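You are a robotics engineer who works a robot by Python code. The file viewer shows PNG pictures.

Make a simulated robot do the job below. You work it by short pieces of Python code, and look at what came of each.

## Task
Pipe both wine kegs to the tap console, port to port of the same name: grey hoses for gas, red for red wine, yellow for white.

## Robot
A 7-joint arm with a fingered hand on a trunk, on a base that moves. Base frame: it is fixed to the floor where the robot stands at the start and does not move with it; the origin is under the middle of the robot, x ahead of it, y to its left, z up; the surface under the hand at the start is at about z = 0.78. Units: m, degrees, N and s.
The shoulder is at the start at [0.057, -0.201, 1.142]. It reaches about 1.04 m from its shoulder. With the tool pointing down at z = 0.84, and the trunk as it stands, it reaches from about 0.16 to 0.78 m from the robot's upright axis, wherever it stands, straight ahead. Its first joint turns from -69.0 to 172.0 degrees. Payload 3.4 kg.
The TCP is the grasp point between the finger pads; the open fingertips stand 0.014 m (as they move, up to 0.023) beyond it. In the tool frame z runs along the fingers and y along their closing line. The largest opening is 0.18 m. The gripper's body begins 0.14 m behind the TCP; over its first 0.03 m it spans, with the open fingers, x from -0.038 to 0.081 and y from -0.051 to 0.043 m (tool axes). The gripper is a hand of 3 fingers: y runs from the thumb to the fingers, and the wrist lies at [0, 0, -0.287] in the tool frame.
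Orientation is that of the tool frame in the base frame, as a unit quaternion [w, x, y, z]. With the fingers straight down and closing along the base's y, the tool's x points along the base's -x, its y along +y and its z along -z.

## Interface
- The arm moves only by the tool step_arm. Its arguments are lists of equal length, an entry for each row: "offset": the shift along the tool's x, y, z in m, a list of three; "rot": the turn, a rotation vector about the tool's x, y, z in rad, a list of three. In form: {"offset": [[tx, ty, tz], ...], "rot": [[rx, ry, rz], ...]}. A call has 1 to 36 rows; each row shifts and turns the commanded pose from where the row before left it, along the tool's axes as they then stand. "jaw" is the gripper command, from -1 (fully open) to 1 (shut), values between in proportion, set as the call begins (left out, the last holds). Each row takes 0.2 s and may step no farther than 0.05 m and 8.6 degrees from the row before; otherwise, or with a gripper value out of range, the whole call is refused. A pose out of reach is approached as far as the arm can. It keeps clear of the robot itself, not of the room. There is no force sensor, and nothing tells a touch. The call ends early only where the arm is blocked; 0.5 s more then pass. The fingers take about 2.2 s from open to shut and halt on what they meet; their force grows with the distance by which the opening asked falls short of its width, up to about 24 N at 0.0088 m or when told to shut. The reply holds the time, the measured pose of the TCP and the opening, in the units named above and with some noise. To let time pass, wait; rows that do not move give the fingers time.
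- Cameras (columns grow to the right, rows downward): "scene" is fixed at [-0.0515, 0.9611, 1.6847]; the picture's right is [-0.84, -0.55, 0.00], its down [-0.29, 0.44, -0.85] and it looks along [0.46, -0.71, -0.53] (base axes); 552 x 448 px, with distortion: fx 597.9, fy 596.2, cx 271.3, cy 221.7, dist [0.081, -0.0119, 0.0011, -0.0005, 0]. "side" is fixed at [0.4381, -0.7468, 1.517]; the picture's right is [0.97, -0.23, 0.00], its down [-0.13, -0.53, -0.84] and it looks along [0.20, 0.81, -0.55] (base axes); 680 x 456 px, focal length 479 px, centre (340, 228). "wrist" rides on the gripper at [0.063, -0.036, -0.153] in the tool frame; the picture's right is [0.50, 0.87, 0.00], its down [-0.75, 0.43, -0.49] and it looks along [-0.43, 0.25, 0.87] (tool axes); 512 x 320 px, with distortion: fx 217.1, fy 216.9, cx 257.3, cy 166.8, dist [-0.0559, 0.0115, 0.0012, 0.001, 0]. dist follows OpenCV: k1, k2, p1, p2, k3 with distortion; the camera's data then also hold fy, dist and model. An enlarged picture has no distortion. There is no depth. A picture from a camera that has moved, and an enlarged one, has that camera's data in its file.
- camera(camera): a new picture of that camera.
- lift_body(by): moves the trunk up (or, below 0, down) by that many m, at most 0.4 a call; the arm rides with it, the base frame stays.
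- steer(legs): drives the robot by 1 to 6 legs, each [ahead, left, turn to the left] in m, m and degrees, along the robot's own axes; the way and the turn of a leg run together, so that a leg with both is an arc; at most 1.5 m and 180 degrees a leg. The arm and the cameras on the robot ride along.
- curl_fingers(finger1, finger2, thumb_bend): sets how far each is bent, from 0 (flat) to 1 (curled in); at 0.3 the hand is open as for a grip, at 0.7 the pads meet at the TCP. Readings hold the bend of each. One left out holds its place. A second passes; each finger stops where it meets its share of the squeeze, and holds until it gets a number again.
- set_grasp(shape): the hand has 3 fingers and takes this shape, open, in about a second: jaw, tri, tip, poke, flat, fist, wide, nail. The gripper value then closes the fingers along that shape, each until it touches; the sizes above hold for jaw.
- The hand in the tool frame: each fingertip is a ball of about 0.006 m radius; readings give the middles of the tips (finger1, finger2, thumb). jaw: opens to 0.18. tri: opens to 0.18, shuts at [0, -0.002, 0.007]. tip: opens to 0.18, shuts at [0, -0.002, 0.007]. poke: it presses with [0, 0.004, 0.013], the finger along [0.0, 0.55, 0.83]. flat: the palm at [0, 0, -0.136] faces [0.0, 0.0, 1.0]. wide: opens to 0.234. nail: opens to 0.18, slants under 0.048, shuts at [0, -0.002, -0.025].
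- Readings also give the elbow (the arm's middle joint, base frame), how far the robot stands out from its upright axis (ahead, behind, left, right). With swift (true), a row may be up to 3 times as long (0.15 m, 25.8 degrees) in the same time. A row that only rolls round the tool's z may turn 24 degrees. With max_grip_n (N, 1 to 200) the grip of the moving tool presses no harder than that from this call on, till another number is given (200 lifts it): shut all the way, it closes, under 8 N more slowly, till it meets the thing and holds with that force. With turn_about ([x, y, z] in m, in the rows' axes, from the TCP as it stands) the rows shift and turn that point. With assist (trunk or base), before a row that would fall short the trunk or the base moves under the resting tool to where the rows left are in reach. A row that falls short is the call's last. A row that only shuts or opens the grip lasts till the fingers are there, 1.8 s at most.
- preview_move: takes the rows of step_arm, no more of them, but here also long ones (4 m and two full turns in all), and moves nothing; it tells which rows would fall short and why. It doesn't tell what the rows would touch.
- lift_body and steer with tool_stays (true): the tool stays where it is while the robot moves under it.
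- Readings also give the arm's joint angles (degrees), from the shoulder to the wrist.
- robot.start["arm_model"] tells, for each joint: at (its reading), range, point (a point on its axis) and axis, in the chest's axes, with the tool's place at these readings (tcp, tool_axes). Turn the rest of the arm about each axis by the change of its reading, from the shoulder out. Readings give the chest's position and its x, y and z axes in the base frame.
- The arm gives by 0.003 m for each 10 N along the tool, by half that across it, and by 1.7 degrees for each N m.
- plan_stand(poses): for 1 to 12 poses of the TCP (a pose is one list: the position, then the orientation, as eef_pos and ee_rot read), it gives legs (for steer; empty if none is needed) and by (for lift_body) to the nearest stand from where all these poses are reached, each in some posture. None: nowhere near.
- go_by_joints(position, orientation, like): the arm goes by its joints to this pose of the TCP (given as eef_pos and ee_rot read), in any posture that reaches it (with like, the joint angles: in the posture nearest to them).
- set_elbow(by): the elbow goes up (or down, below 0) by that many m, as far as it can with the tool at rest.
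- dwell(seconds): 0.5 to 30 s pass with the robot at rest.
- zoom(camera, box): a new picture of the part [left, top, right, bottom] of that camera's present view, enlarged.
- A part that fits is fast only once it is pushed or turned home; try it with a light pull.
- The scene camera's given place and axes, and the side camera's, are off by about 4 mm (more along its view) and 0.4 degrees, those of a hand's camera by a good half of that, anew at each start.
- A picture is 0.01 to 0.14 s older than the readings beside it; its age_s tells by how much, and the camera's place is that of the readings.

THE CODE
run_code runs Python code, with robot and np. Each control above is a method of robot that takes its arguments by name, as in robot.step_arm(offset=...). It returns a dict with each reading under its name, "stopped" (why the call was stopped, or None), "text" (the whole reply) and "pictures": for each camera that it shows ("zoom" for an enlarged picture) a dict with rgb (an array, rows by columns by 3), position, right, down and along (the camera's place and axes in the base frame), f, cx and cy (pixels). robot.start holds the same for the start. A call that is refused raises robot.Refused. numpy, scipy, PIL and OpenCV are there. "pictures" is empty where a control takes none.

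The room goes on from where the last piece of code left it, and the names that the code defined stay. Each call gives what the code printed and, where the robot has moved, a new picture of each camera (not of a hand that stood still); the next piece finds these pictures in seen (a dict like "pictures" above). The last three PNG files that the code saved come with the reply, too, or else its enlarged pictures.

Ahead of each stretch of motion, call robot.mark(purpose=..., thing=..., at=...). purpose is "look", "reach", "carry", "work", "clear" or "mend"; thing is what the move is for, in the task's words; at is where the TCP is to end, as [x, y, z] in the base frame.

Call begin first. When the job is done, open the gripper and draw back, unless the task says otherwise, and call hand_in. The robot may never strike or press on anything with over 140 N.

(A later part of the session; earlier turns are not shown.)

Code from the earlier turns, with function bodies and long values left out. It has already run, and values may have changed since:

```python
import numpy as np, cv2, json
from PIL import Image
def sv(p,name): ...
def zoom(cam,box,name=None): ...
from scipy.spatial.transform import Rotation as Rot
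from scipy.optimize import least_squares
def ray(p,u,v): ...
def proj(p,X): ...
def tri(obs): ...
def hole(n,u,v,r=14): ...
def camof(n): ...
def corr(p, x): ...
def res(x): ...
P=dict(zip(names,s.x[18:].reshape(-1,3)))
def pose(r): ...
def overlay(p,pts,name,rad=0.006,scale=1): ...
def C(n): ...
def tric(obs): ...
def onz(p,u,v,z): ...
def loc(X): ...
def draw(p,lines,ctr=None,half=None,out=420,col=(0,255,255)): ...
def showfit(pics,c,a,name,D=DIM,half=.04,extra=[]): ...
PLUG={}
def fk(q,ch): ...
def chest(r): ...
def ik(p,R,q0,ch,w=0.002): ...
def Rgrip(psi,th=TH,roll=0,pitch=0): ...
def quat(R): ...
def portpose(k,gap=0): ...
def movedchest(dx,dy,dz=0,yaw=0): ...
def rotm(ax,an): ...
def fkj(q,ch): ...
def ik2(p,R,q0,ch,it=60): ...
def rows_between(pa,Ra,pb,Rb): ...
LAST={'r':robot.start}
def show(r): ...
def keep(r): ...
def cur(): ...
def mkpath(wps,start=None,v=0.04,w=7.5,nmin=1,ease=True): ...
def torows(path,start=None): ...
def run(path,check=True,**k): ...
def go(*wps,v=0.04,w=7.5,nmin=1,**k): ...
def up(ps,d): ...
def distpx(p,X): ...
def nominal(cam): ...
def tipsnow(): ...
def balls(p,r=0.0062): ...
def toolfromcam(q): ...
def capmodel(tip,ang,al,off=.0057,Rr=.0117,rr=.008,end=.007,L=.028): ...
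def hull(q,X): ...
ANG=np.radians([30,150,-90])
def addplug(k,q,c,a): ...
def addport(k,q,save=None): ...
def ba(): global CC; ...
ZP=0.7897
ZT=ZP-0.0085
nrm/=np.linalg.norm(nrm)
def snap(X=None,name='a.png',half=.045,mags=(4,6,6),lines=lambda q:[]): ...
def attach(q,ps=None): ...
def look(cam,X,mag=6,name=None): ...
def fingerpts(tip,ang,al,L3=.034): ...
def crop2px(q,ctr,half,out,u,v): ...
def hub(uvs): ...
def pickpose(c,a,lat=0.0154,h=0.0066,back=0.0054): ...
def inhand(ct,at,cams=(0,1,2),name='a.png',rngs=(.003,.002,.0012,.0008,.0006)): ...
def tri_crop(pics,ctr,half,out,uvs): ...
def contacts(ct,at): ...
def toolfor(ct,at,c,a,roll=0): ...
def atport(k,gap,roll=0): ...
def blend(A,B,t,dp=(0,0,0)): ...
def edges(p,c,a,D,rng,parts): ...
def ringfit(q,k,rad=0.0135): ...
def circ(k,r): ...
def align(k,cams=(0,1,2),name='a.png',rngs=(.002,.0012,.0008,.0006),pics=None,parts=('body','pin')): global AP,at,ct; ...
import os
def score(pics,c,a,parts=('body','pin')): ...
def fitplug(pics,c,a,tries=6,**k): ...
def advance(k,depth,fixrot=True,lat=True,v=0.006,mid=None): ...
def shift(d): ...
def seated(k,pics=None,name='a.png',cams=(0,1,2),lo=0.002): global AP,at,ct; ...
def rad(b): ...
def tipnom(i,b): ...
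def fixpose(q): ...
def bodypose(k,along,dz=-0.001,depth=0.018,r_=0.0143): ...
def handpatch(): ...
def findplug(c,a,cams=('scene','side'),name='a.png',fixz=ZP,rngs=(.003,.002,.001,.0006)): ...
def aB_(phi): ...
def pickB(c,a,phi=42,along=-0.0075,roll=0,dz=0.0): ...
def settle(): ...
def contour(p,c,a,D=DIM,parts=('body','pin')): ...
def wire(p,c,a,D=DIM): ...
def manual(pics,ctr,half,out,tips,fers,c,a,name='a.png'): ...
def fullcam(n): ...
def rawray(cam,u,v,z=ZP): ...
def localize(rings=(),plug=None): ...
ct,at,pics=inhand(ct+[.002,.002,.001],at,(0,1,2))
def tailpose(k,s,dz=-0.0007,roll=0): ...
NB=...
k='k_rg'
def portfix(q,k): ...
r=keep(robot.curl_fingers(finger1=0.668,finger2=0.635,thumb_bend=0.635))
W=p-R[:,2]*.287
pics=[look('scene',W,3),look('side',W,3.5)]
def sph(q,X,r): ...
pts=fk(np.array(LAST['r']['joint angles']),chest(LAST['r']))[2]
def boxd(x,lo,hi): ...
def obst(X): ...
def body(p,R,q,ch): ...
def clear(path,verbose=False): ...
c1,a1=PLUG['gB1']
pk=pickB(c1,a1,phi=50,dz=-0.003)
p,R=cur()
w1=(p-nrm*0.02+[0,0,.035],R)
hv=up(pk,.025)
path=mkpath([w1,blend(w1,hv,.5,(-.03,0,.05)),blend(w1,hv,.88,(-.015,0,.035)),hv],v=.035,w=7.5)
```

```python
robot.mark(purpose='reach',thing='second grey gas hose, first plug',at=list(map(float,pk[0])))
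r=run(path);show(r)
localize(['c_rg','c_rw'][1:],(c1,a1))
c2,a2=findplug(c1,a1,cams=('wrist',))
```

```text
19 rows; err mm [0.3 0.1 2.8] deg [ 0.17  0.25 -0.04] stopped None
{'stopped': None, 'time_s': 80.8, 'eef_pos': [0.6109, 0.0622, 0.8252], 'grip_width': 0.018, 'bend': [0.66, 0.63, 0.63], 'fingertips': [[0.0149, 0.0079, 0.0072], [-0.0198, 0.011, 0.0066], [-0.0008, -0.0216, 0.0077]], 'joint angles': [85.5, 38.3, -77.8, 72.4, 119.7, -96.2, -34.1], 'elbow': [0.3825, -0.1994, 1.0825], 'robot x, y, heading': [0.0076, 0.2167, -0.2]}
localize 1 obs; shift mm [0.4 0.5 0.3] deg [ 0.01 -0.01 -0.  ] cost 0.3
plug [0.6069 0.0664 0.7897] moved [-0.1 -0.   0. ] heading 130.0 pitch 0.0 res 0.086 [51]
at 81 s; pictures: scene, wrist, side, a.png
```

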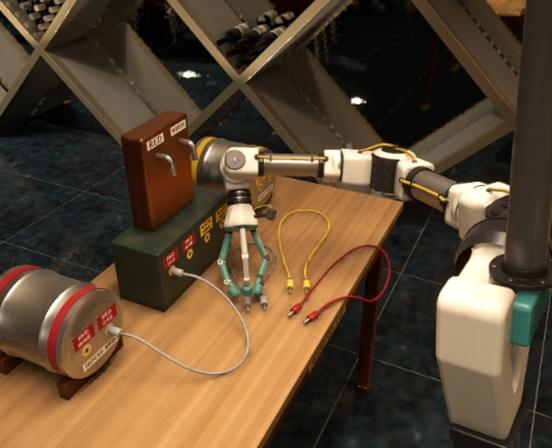

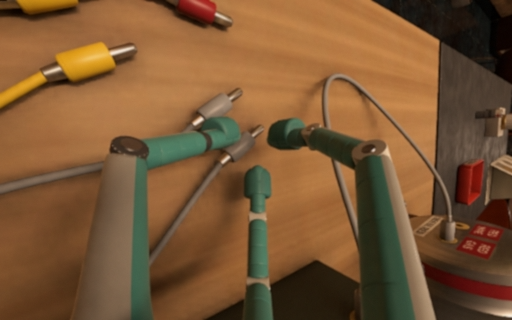

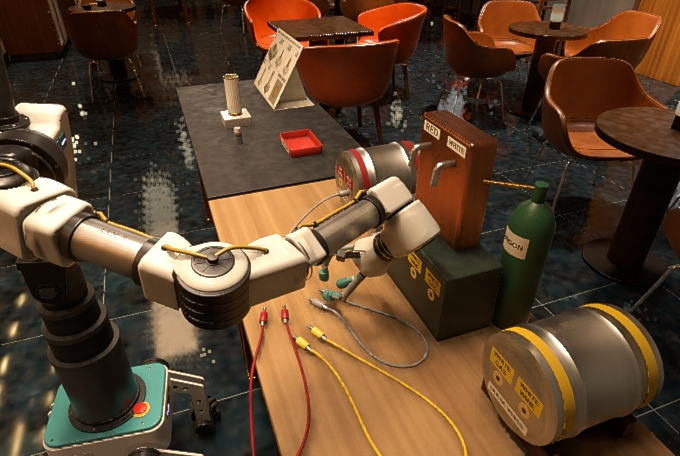

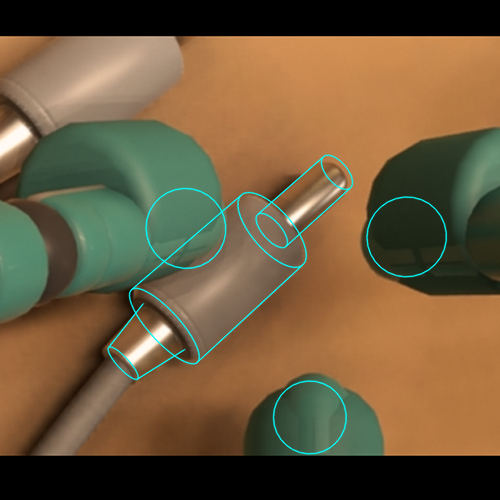

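```python
def grab(pk,c1,a1,cams=(0,1,2),rings=()):
    global ct,at
    r=go(pk,v=0.012);settle();p,R=cur()
    print('off target',((p-pk[0])*1000).round(1),'tip heights over axis',[round(1000*float(t[2]-c1[2]),1) for t in tipsnow()])
    ct,at=R.T@(c1-p),R.T@a1;contacts(ct,at)
    r=keep(robot.curl_fingers(finger2=0.71,thumb_bend=0.71));show(r)
    f=np.array(r['fingertips']);print('tip distance',round(1000*np.linalg.norm(f[1]-f[2]),1))
    localize(rings);ct,at,pics=inhand(ct+[.002,.0015,.001],at,cams);contacts(ct,at);return pics
pics=grab(pk,c1,a2,cams=(0,1,2))
```

```text
4 rows; err mm [-2.1 -0.3  2.1] deg [-0.43  0.18  0.12] stopped None
off target [-1.3 -1.5  1.5] tip heights over axis [14.4, -3.7, -3.3]
  along 11.6 radial 14.7;  along -9.3 radial 17.8;  along -9.7 radial 20.9; angles [112, 159, 89]
{'stopped': None, 'time_s': 83.6, 'eef_pos': [0.6119, 0.0613, 0.8009], 'grip_width': 0.014, 'bend': [0.66, 0.66, 0.67], 'fingertips': [[0.0149, 0.0079, 0.0072], [-0.013, 0.0069, 0.0113], [-0.0001, -0.0164, 0.0101]], 'joint angles': [83.6, 37.7, -77.9, 71.4, 117.9, -94.9, -35.6], 'elbow': [0.3842, -0.1969, 1.0754], 'robot x, y, heading': [0.0077, 0.2167, -0.2]}
tip distance 26.7
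localize 0 obs; shift mm [0. 0. 0.] deg [0. 0. 0.] cost 0.0
plug [0.6049 0.0671 0.789 ] heading 130.6 pitch -0.5 in tool [-0.0001 -0.0021  0.0151] [0.6655 0.3735 0.6462] res 0.154 [36, 39, 46]
  along 8.6 radial 17.6;  along -7.7 radial 14.2;  along -8.6 radial 12.5; angles [92, 170, 98]
at 84 s; pictures: scene, wrist, side, a.png
```

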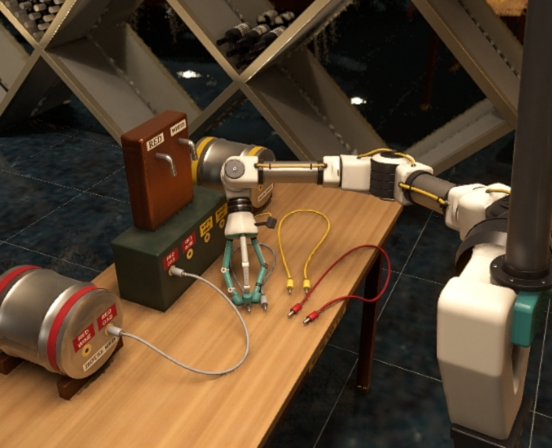

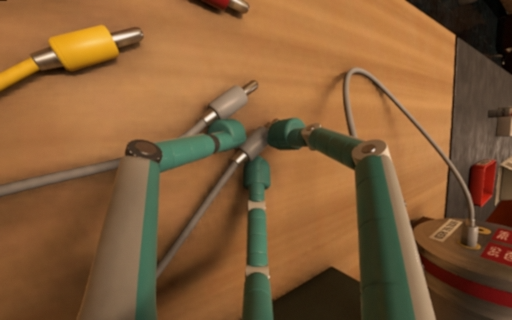

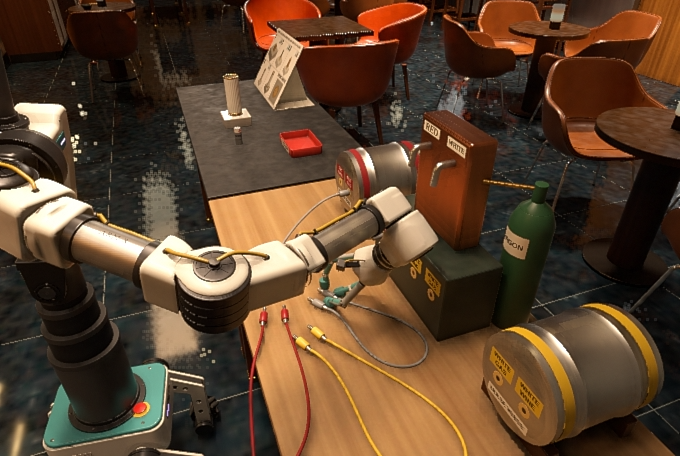

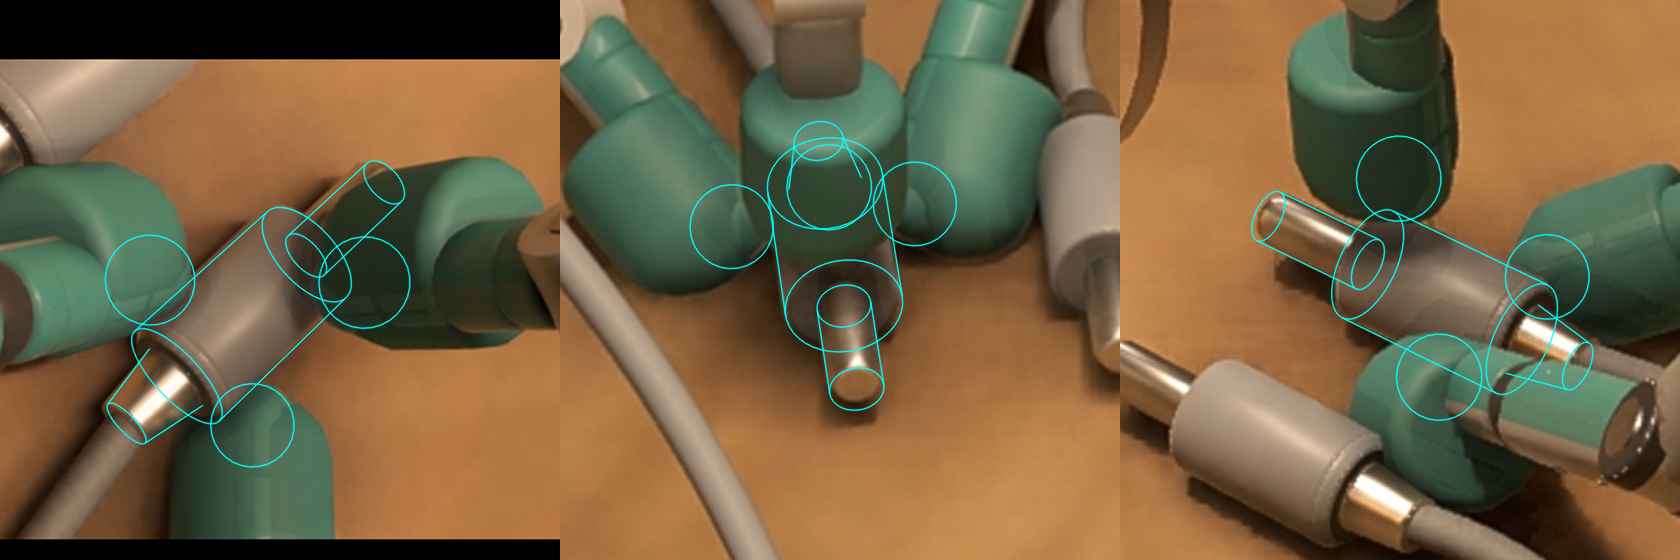

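```python
def hd(deg): return np.array([np.cos(np.radians(deg)),np.sin(np.radians(deg)),0])
def via(x,y,z,deg): return toolfor(ct,at,np.array([x,y,z]),hd(deg))
k='k_wg';tg=atport(k,0.012)
path=mkpath([up(cur(),.025),via(.598,.01,.885,108),via(.625,-.17,.915,58),via(.715,-.298,.895,15),tg],v=.03,w=7)
clear(path)
robot.mark(purpose='carry',thing='second grey gas hose, first plug to white keg WHITE GAS',at=list(map(float,tg[0])))
r=run(path);show(r)
localize([k]+NB[k]);c,a=align(k);contacts(ct,at)
```

```text
min clearance (0.027, 'J2_0', 'keg-1') at row 20 of 21 last (0.027, 'J2_0', 'keg-1') lowest arm part 0.115 q end [ 82.  72. -77.  91.  76. -49.  75.]
21 rows; err mm [-0.8 -0.9 -4.6] deg [-0.23  0.02 -0.19] stopped None
{'stopped': None, 'time_s': 88.5, 'eef_pos': [0.7602, -0.3069, 0.8835], 'grip_width': 0.0119, 'bend': [0.66, 0.7, 0.69], 'fingertips': [[0.0149, 0.0079, 0.0072], [-0.0055, 0.0015, 0.01], [0.0001, -0.0155, 0.0102]], 'joint angles': [84.7, 73.2, -81.4, 92.0, 75.9, -47.7, 76.1], 'elbow': [0.2062, -0.3419, 1.116], 'robot x, y, heading': [0.0077, 0.2167, -0.2]}
localize 2 obs; shift mm [ 0.1 -0.2  0. ] deg [-0.03 -0.    0.03] cost 0.2
tip: depth -10.8 left 0.56 up -2.69 mm; yaw 4.5 pitch 0.2 res 0.178 [8, 28, 17] in tool [ 0.0024 -0.0005  0.015 ] [0.7059 0.3022 0.6407]
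  along 6.3 radial 15.7;  along -8.2 radial 4.9;  along -9.3 radial 13.0; angles [83, 170, 106]
at 88 s; pictures: scene, wrist, side, a.png
```

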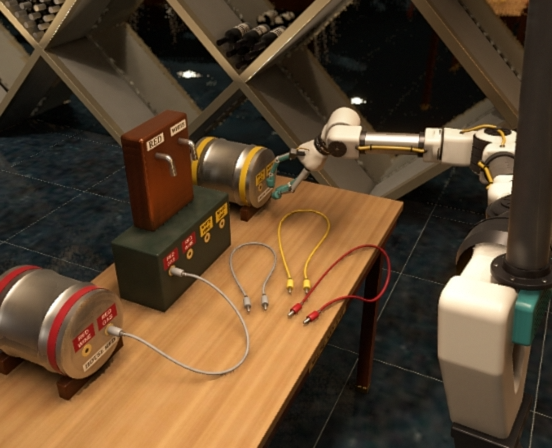

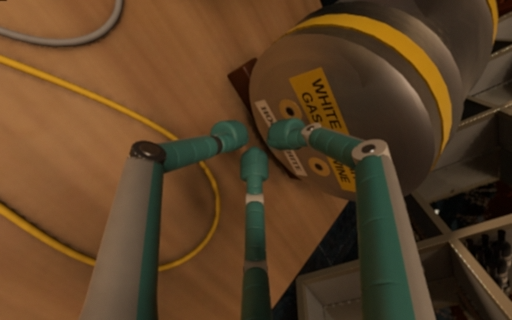

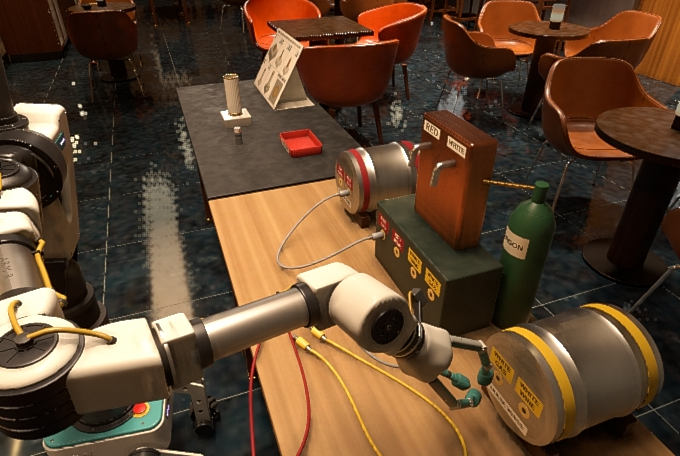

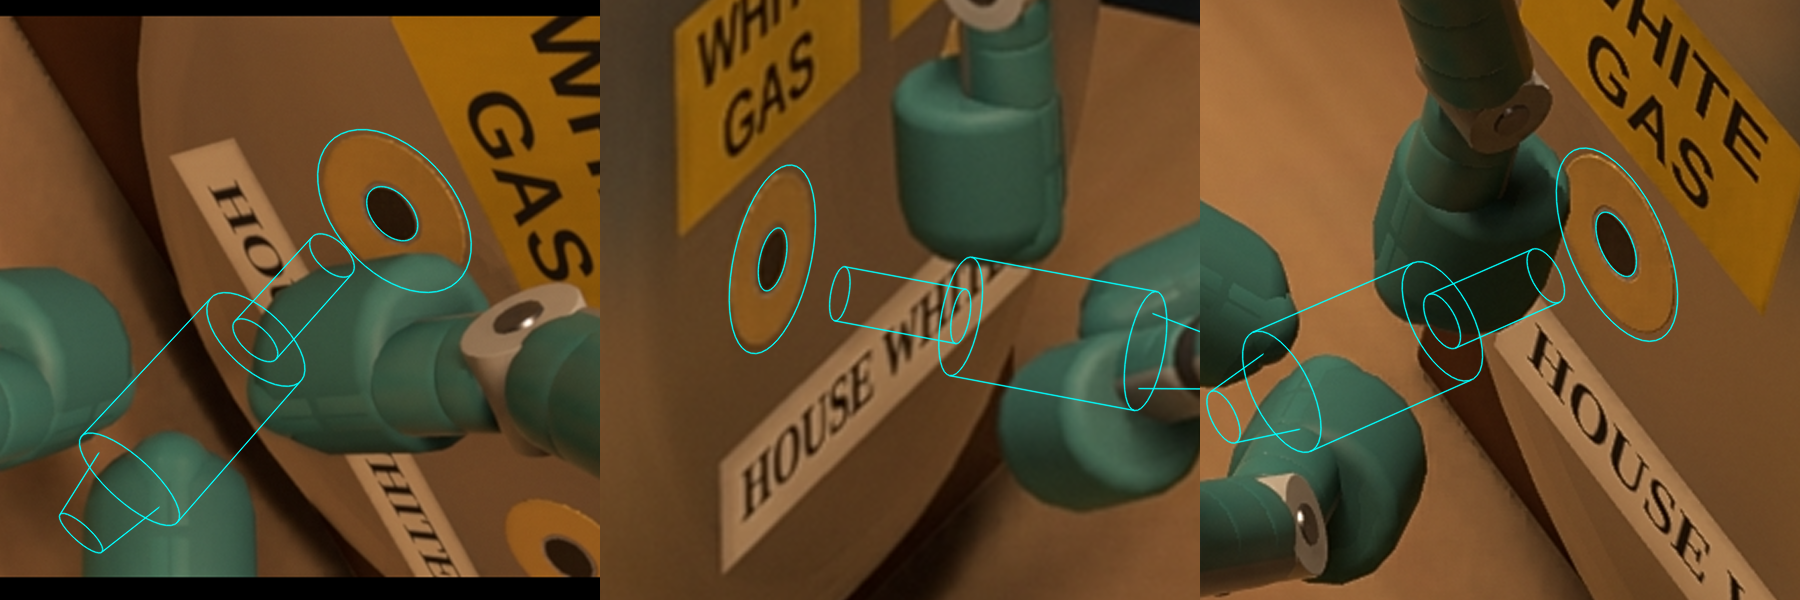

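```python
for k_ in('gB1','gB2'):
    PLUG[k_]=findplug(*PLUG[k_],cams=('scene',),name=k_+'.png')
def localize(rings=(),plug=None,plugs=()):
    settle();p,R=cur();obs=[]
    def inview(X):
        b=nominal('wrist');d=X-b['position']
        if d@b['along']<.05 or np.linalg.norm(d)/(d@b['along'])>2: return False
        u,v=distpx(b,X);return 20<u<492 and 15<v<305
    for k in rings:
        if not inview(P[k]): continue
        q=look('wrist',P[k],5);rf=ringfit(q,k)
        if rf and rf[2]>=30: obs.append((q,P[k],proj(q,P[k])+rf[0],.0003,k))
    for pl in([plug] if plug is not None else [])+list(plugs):
        if not inview(pl[0]): continue
        q=look('wrist',pl[0]+pl[1]*.008,4);c,a,_,e,n=fitplug([q],*pl,fixz=pl[0][2],rngs=(.003,.002,.001,.0006),tries=3)
        if n[0]>=35 and e<.13: obs.append((q,pl[0],proj(q,c),.0003,'plug'))
    def f(x):
        ps=(p+x[:3],Rot.from_rotvec(x[3:]).as_matrix()@R);r=list(x[:3]/.0009)+list(x[3:]/.003)
        for q,X,uv,s,_ in obs:
            q=attach(q,ps);r+=list((proj(q,X)-uv)/q['f']*np.linalg.norm(X-q['position'])/s)
        return r
    s=least_squares(f,np.zeros(6),x_scale=.001);sd=np.sqrt(np.diag(np.linalg.inv(s.jac.T@s.jac)))
    print('localize',[o[4] for o in obs],'shift mm',(s.x[:3]*1000).round(1),'sd',(sd[:3]*1000).round(1),'deg',np.degrees(s.x[3:]).round(2),'cost',round(s.cost,1))
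    LAST['r']['eef_pos']=list(p+s.x[:3]);LAST['r']['ee_rot']=quat(Rot.from_rotvec(s.x[3:]).as_matrix()@R)
c1,a1=PLUG['gB1'];pk=pickB(c1,a1,phi=48,dz=-0.002);hv=up(pk,.02)
path=mkpath([via(.70,-.27,.89,22),via(.615,-.11,.885,75),via(.598,.03,.85,118),hv],v=.04,w=8)
clear(path+[pk])
robot.mark(purpose='mend',thing='second grey gas hose, first plug, missed',at=list(map(float,pk[0])))
r=run(path,jaw=0.68);show(r)
localize(plugs=[PLUG[n] for n in('gB1','gB2','y1','y2','r1')])
```

```text
plug [0.6057 0.0688 0.7897] moved [-1.3  2.4 -0. ] heading 131.3 pitch -0.0 res 0.068 [63]
plug [0.5744 0.0407 0.7897] moved [-2.1 -0.6 -0. ] heading 126.7 pitch -0.0 res 0.061 [63]
min clearance (0.019, 'W', 'console') at row 18 of 19 last (0.019, 'W', 'console') lowest arm part 0.092 q end [ 83.  35. -78.  67. 119. -97. -39.]
18 rows; err mm [-2.2  2.   1.5] deg [0.28 0.13 0.18] stopped None
{'stopped': None, 'time_s': 92.6, 'eef_pos': [0.6075, 0.0663, 0.82], 'grip_width': 0.0287, 'bend': [0.64, 0.64, 0.64], 'fingertips': [[0.0185, 0.0116, 0.0073], [-0.0177, 0.0104, 0.0071], [-0.0006, -0.0209, 0.0083]], 'joint angles': [85.1, 37.5, -77.7, 70.7, 120.9, -97.2, -36.3], 'elbow': [0.3863, -0.1917, 1.0784], 'robot x, y, heading': [0.0076, 0.2167, -0.2]}
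localize ['plug', 'plug', 'plug'] shift mm [0.4 0.7 1.4] sd [0.2 0.2 0.4] deg [0.03 0.   0.15] cost 2.7
at 93 s; pictures: scene, wrist, side, gB1.png, gB2.png
```

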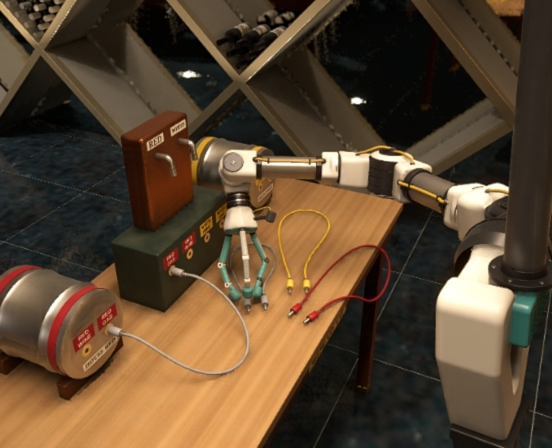

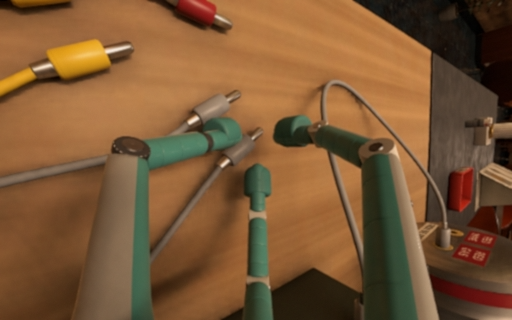

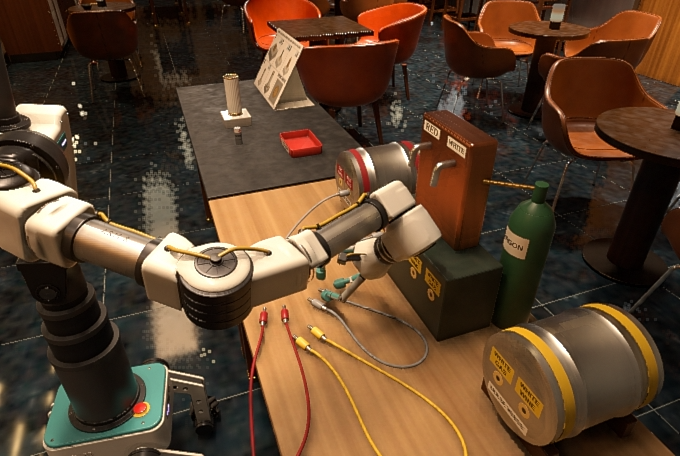

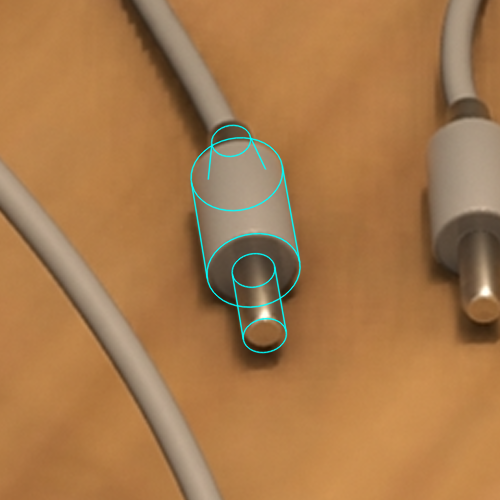

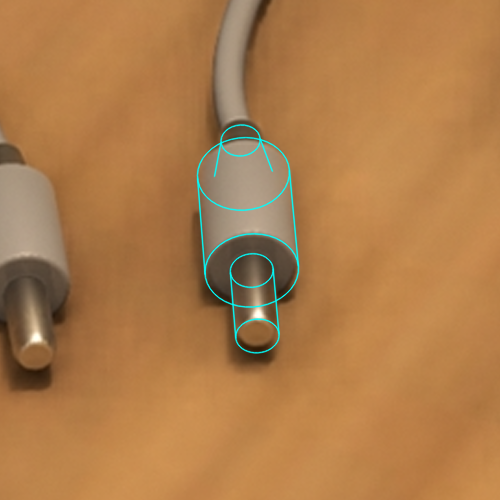

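```python
OTH=[PLUG[n] for n in('y1','y2','r1')]
c2,a2=findplug(c1,a1,cams=('wrist',))
pk=pickB(c2,a2,phi=48,dz=-0.0018)
r=go(pk,v=0.012);localize(plugs=OTH+[(c2,a2)]);p,R=cur()
print('off target',((p-pk[0])*1000).round(1),'tip heights over axis',[round(1000*float(t[2]-ZP),1) for t in tipsnow()])
ct,at=R.T@(c2-p),R.T@a2;contacts(ct,at)
r=keep(robot.curl_fingers(finger1=0.67,finger2=0.71,thumb_bend=0.71));show(r)
f=np.array(r['fingertips']);print('tip distance',round(1000*np.linalg.norm(f[1]-f[2]),1))
localize(plugs=OTH);ct,at,pics=inhand(ct+[.002,.0015,.001],at,(0,1,2));contacts(ct,at);print([round(1000*float(t[2]-ZP),1) for t in tipsnow()])
```

```text
plug [0.6057 0.0687 0.7897] moved [-0.  -0.2  0. ] heading 131.8 pitch 0.0 res 0.074 [54]
4 rows; err mm [-0.7  0.2  2.4] deg [-0.1  -0.06 -0.23] stopped None
localize ['plug', 'plug'] shift mm [0.4 0.7 0.7] sd [0.2 0.2 0.4] deg [ 0.04 -0.01  0.12] cost 1.4
off target [-0.3  0.   2.2] tip heights over axis [20.3, -0.9, -0.3]
  along 15.3 radial 20.3;  along -8.6 radial 17.7;  along -8.6 radial 17.0; angles [91, 176, 93]
{'stopped': None, 'time_s': 94.7, 'eef_pos': [0.6115, 0.0643, 0.801], 'grip_width': 0.0127, 'bend': [0.67, 0.72, 0.67], 'fingertips': [[0.0122, 0.0066, 0.0058], [0.0011, 0.0054, 0.005], [0.0004, -0.0174, 0.0087]], 'joint angles': [83.6, 36.4, -77.7, 68.7, 119.4, -96.6, -38.0], 'elbow': [0.3861, -0.1874, 1.0734], 'robot x, y, heading': [0.0076, 0.2168, -0.2]}
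tip distance 23.1
localize ['plug'] shift mm [ 0.6  0.9 -0.3] sd [0.5 0.2 0.8] deg [ 0.03 -0.01  0.01] cost 0.8
plug [0.6037 0.0716 0.7912] heading 130.9 pitch -3.2 in tool [ 0.0018 -0.0009  0.0139] [0.6079 0.3596 0.7079] res 0.133 [24, 6, 22]
  along 3.3 radial 14.8;  along -4.4 radial 10.0;  along -10.4 radial 13.9; angles [31, 138, 107]
[16.0, 9.8, -1.0]
at 95 s; pictures: scene, wrist, side, a.png
```

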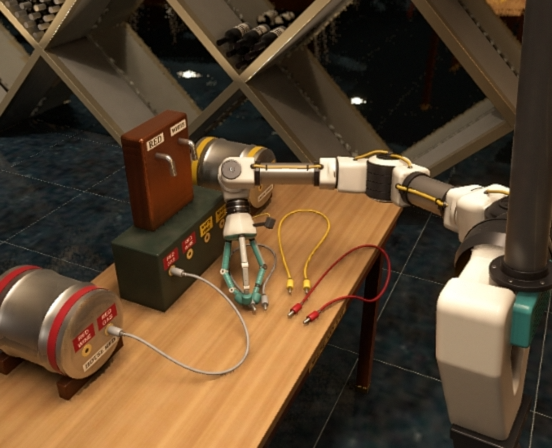

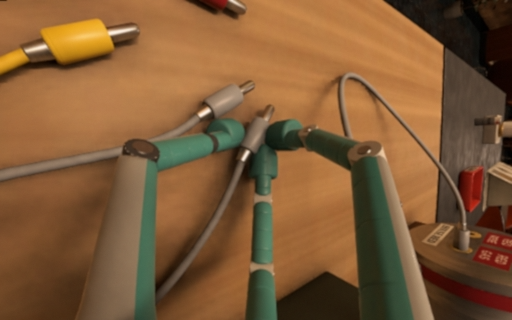

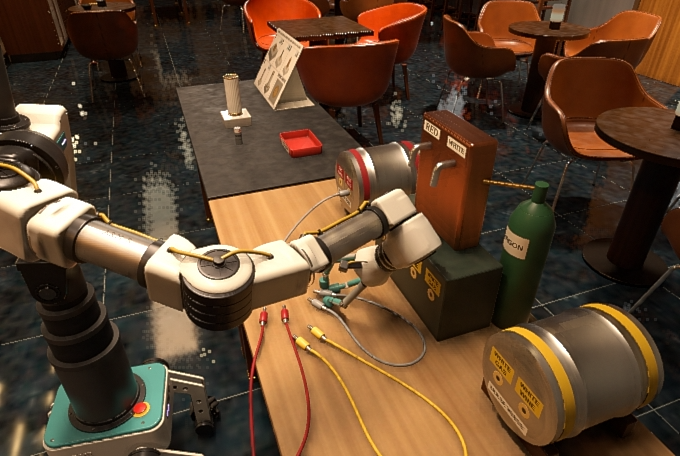

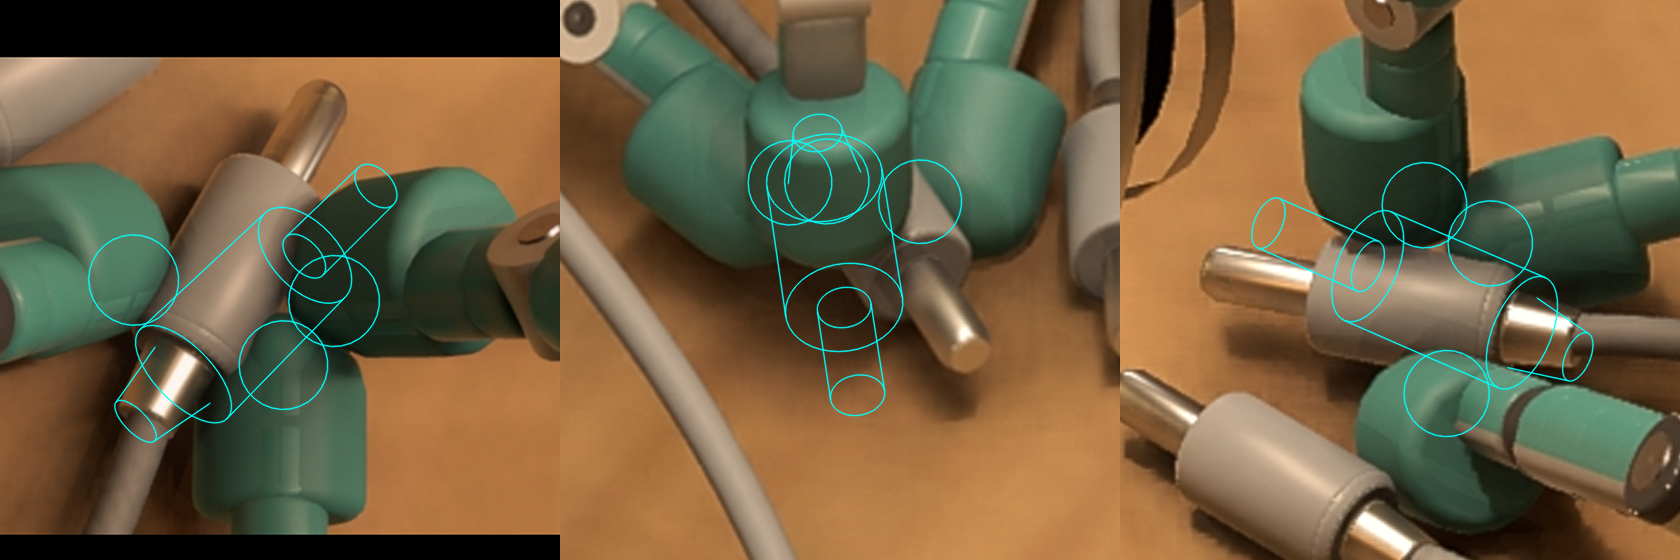

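```python
p,R=cur();c=p+R@ct;a=R@at
c,a=manual(pics,c+a*.008,.04,560,[(323,92),(407,350),(88,270)],[(157,415),None,(455,338)],c,a,name='b.png')
ct,at=R.T@(c-p),R.T@a;contacts(ct,at)
g2=findplug(*PLUG['gB2'],cams=('scene','side'),name='c.png')
X=p+R@np.array([0,-.03,-.015])
pp=[look('wrist',X,2),look('scene',X,5),look('side',X,6)]
Image.fromarray(np.hstack([draw(q,balls(q,.006),X,.06,620) for q in pp])).save('a.png')
```

```text
manual [0.5985 0.0668 0.7946] heading 148.8 pitch -2.8 [-0.   0.8  0.4 -0.5  0.5  0.8  0.2  0.2  0.3 -0.4 -0.3]
  along 1.0 radial 14.5;  along -7.8 radial 12.0;  along -7.6 radial 11.2; angles [28, 168, 164]
plug [0.5747 0.0402 0.7895] moved [ 0.3 -0.5 -0.2] heading 126.7 pitch -0.0 res 0.102 [64, 63]
at 95 s; pictures: b.png, c.png, a.png
```

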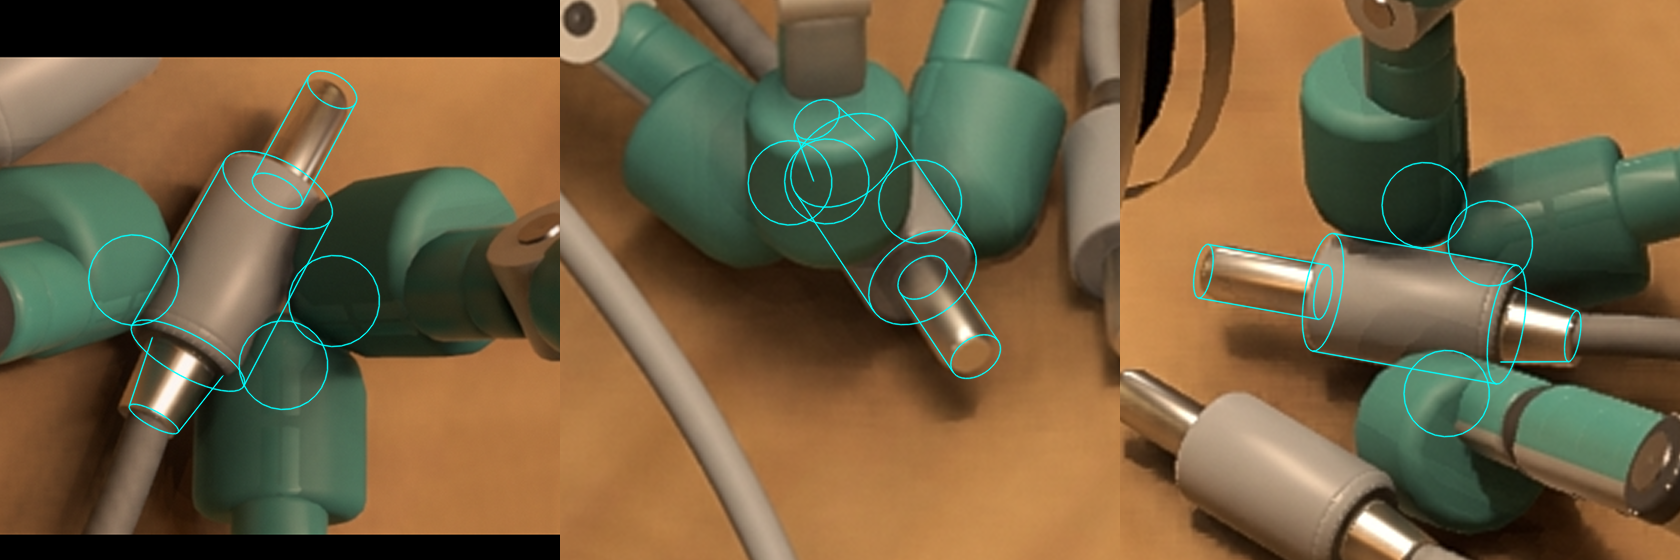

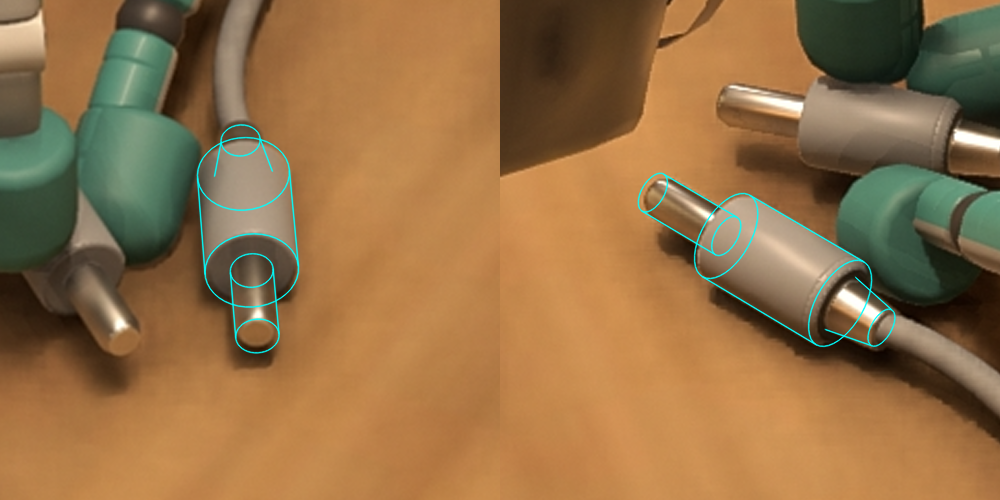

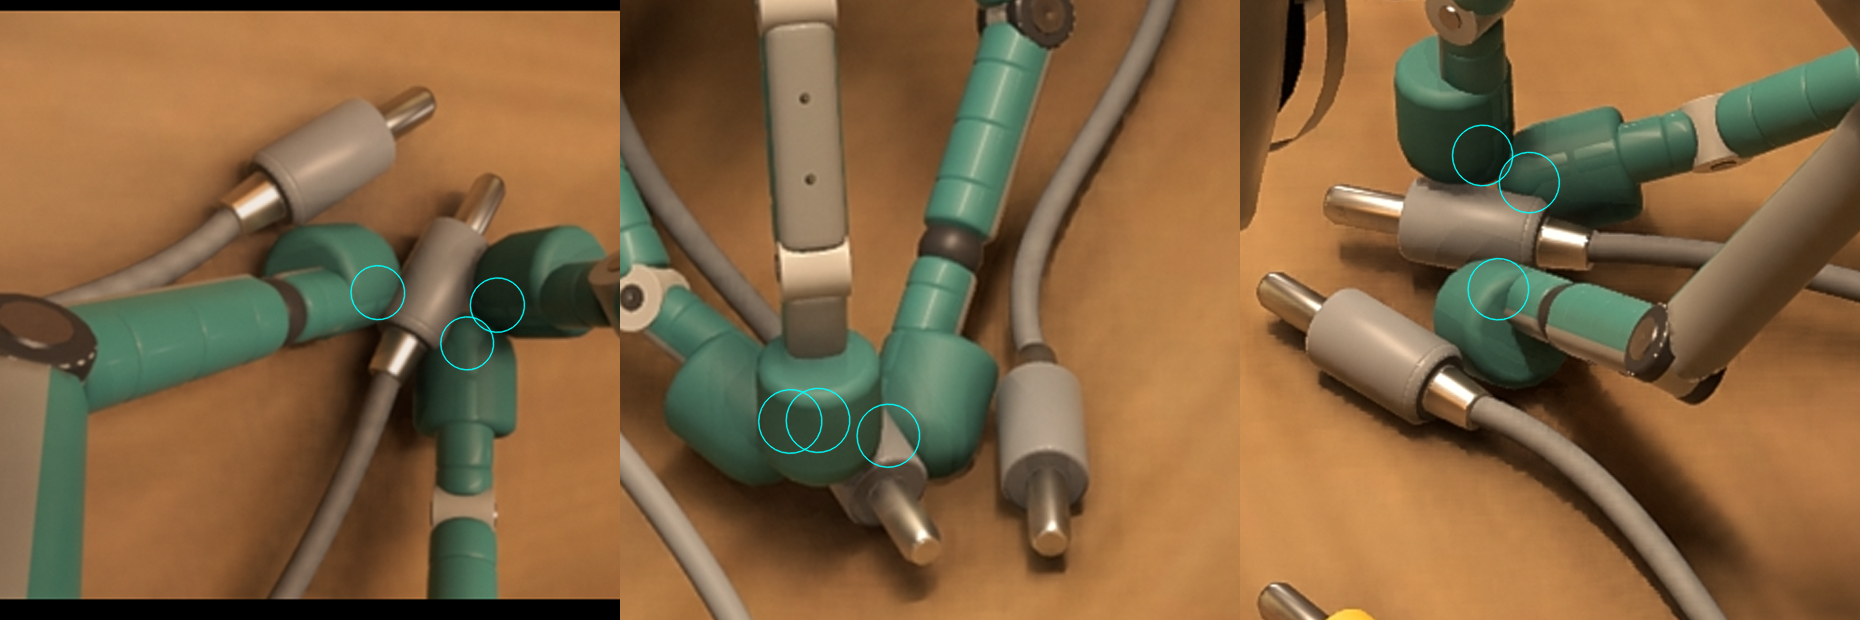

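```python
print(ct,at)
PLUG['gB2']=g2
robot.mark(purpose='carry',thing='second grey gas hose, first plug to white keg WHITE GAS',at=[0.76,-0.305,0.888])
r=go(shift([-.005,0,.02]),v=0.01);show(r)
localize(plugs=OTH+[g2]);ct0,at0=ct,at
ct,at,pics=inhand(ct,at,(0,1,2),rngs=(.002,.0012,.0008,.0006));contacts(ct,at)
```

```text
[ 0.0072 -0.006   0.0112] [0.7377 0.0784 0.6706]
4 rows; err mm [-2.8 -1.4 -4.1] deg [-0.3   0.15  0.21] stopped None
{'stopped': None, 'time_s': 96.2, 'eef_pos': [0.6038, 0.0638, 0.8167], 'grip_width': 0.0108, 'bend': [0.67, 0.66, 0.69], 'fingertips': [[0.0116, 0.0074, 0.0069], [-0.0165, 0.0017, 0.0087], [-0.0001, -0.0157, 0.0099]], 'joint angles': [84.4, 38.2, -77.0, 72.3, 120.1, -97.0, -35.6], 'elbow': [0.3831, -0.2017, 1.0789], 'robot x, y, heading': [0.0076, 0.2167, -0.2]}
localize ['plug', 'plug'] shift mm [0.4 0.7 0.8] sd [0.3 0.2 0.5] deg [-0.01  0.01 -0.01] cost 1.0
plug [0.5912 0.066  0.8111] heading 150.2 pitch -2.0 in tool [ 0.007  -0.0061  0.0113] [0.7517 0.0644 0.6563] res 0.124 [8, 9, 17]
  along 1.5 radial 14.8;  along -18.8 radial 16.3;  along -6.8 radial 9.9; angles [81, 102, 176]
at 96 s; pictures: scene, wrist, side, a.png
```

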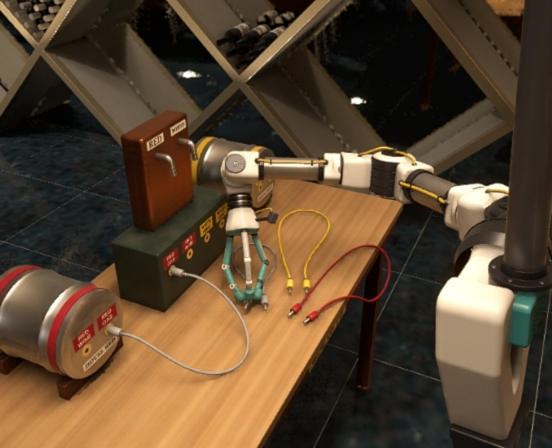

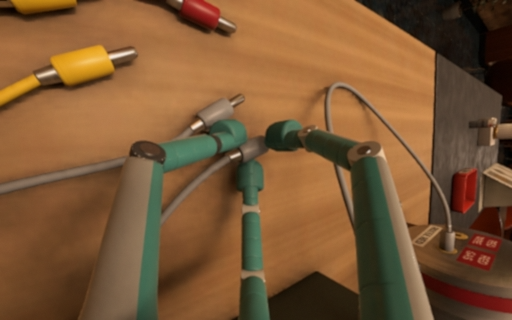

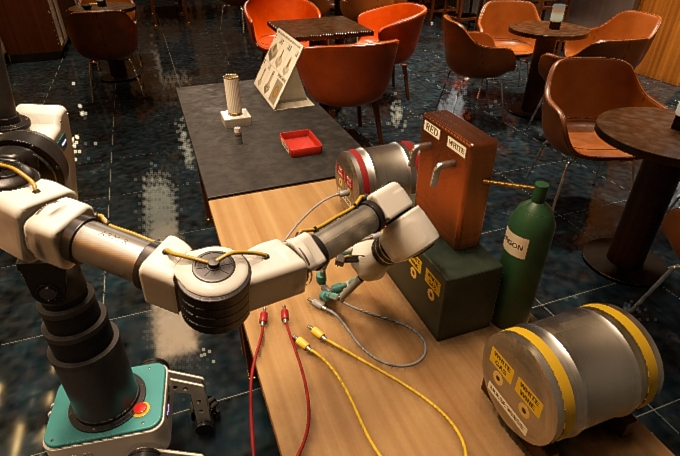

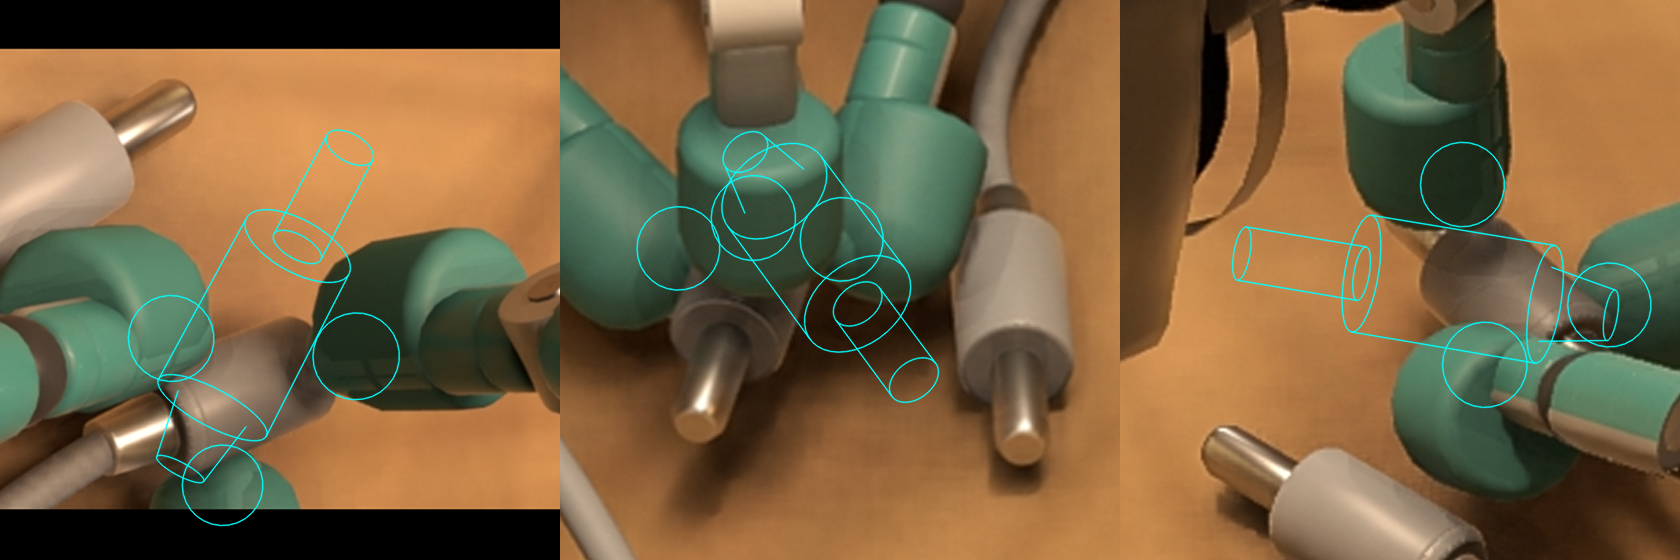

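```python
r=keep(robot.step_arm(offset=[[0,0,0]]*2,rot=[[0,0,0]]*2,max_grip_n=7));show(r)
f=np.array(r['fingertips']);print('tip distance',round(1000*np.linalg.norm(f[1]-f[2]),1))
localize(plugs=OTH+[g2]);Xc=cur()[0]+cur()[1]@np.array([0,-.003,.018]);pics=snap(Xc,half=.045)
```

```text
{'stopped': None, 'time_s': 97.0, 'eef_pos': [0.6038, 0.0639, 0.8166], 'grip_width': 0.01, 'bend': [0.67, 0.65, 0.69], 'fingertips': [[0.0116, 0.0074, 0.0069], [-0.0182, 0.0018, 0.0093], [0.0003, -0.0147, 0.0107]], 'joint angles': [84.4, 38.2, -77.0, 72.2, 120.1, -97.0, -35.6], 'elbow': [0.3831, -0.2017, 1.0789], 'robot x, y, heading': [0.0076, 0.2167, -0.2]}
tip distance 24.8
localize ['plug', 'plug'] shift mm [0.4 0.7 0.8] sd [0.3 0.2 0.5] deg [-0.01  0.01 -0.02] cost 1.1
at 97 s; pictures: scene, wrist, side, a.png
```

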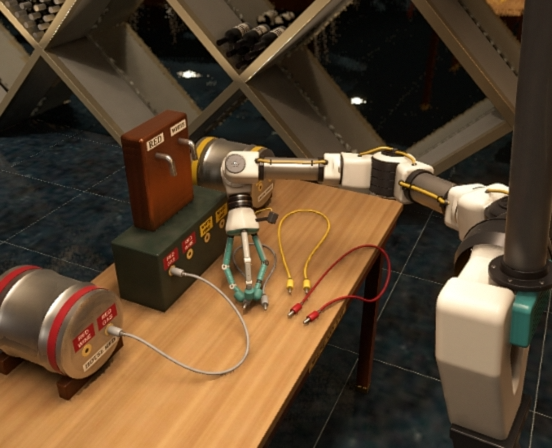

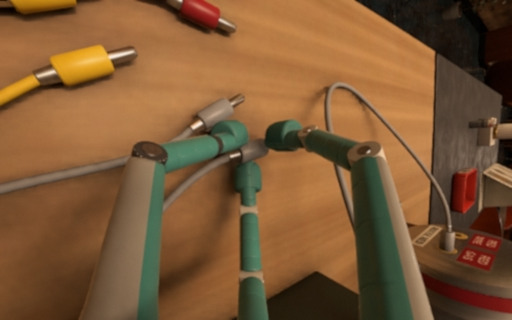

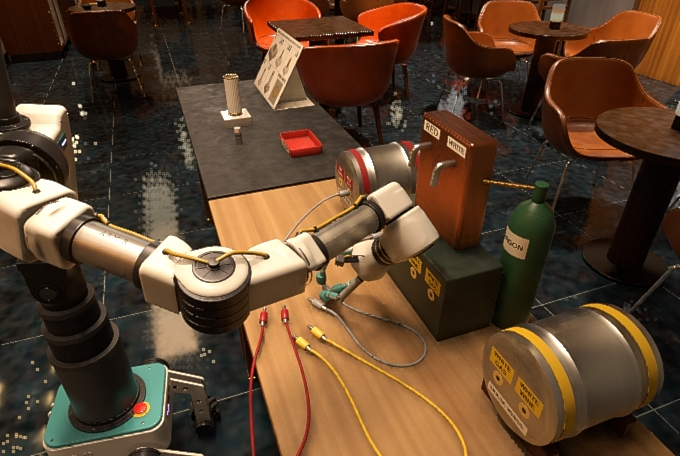

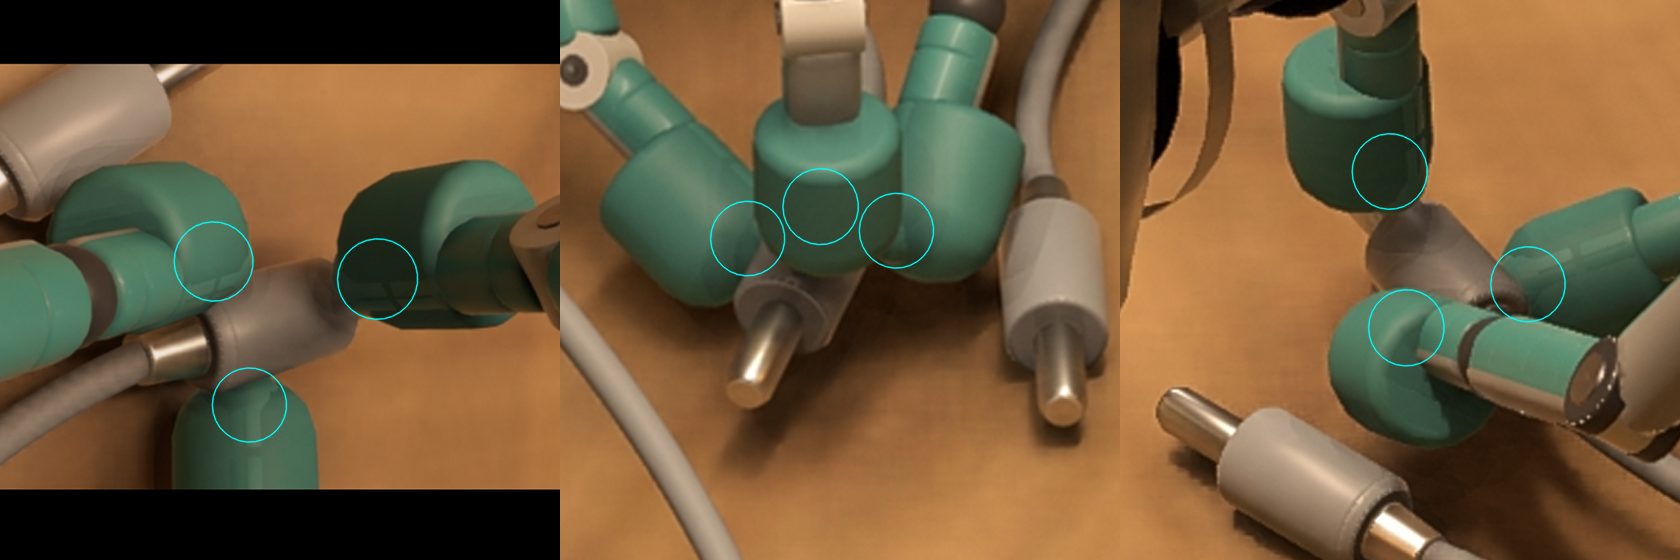

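```python
p,R=cur();c=p+R@np.array([-.002,-.002,.018]);a=hd(115)
c,a=manual(pics,Xc,.045,560,[None,(185,390),None],[(146,359),None,None],c,a,name='b.png')
c,a,_,e,n=fitplug(pics,c,a,rngs=(.003,.002,.001,.0006),tries=10);print(c,np.degrees(np.arctan2(a[1],a[0])),np.degrees(np.arcsin(a[2])),e,n)
ct,at=R.T@(c-p),R.T@a;print(ct,at);contacts(ct,at)
Image.fromarray(np.hstack([draw(q,wire(q,c,a)+balls(q,.006),Xc,.045,560) for q in pics])).save('a.png');os.remove('b.png')
```

```text
manual [0.6017 0.0716 0.8012] heading 107.5 pitch 2.0 [-0. -0.  0. -0.  0.]
[0.6024 0.0689 0.802 ] 105.13045557345487 -5.585702089222654 0.10768865218593214 [24, 34, 27]
[-0.0068 -0.0022  0.0144] [0.2991 0.6835 0.6658]
  along 7.1 radial 20.9;  along -4.1 radial 12.5;  along -8.9 radial 11.8; angles [113, 179, 66]
at 97 s; pictures: a.png
```

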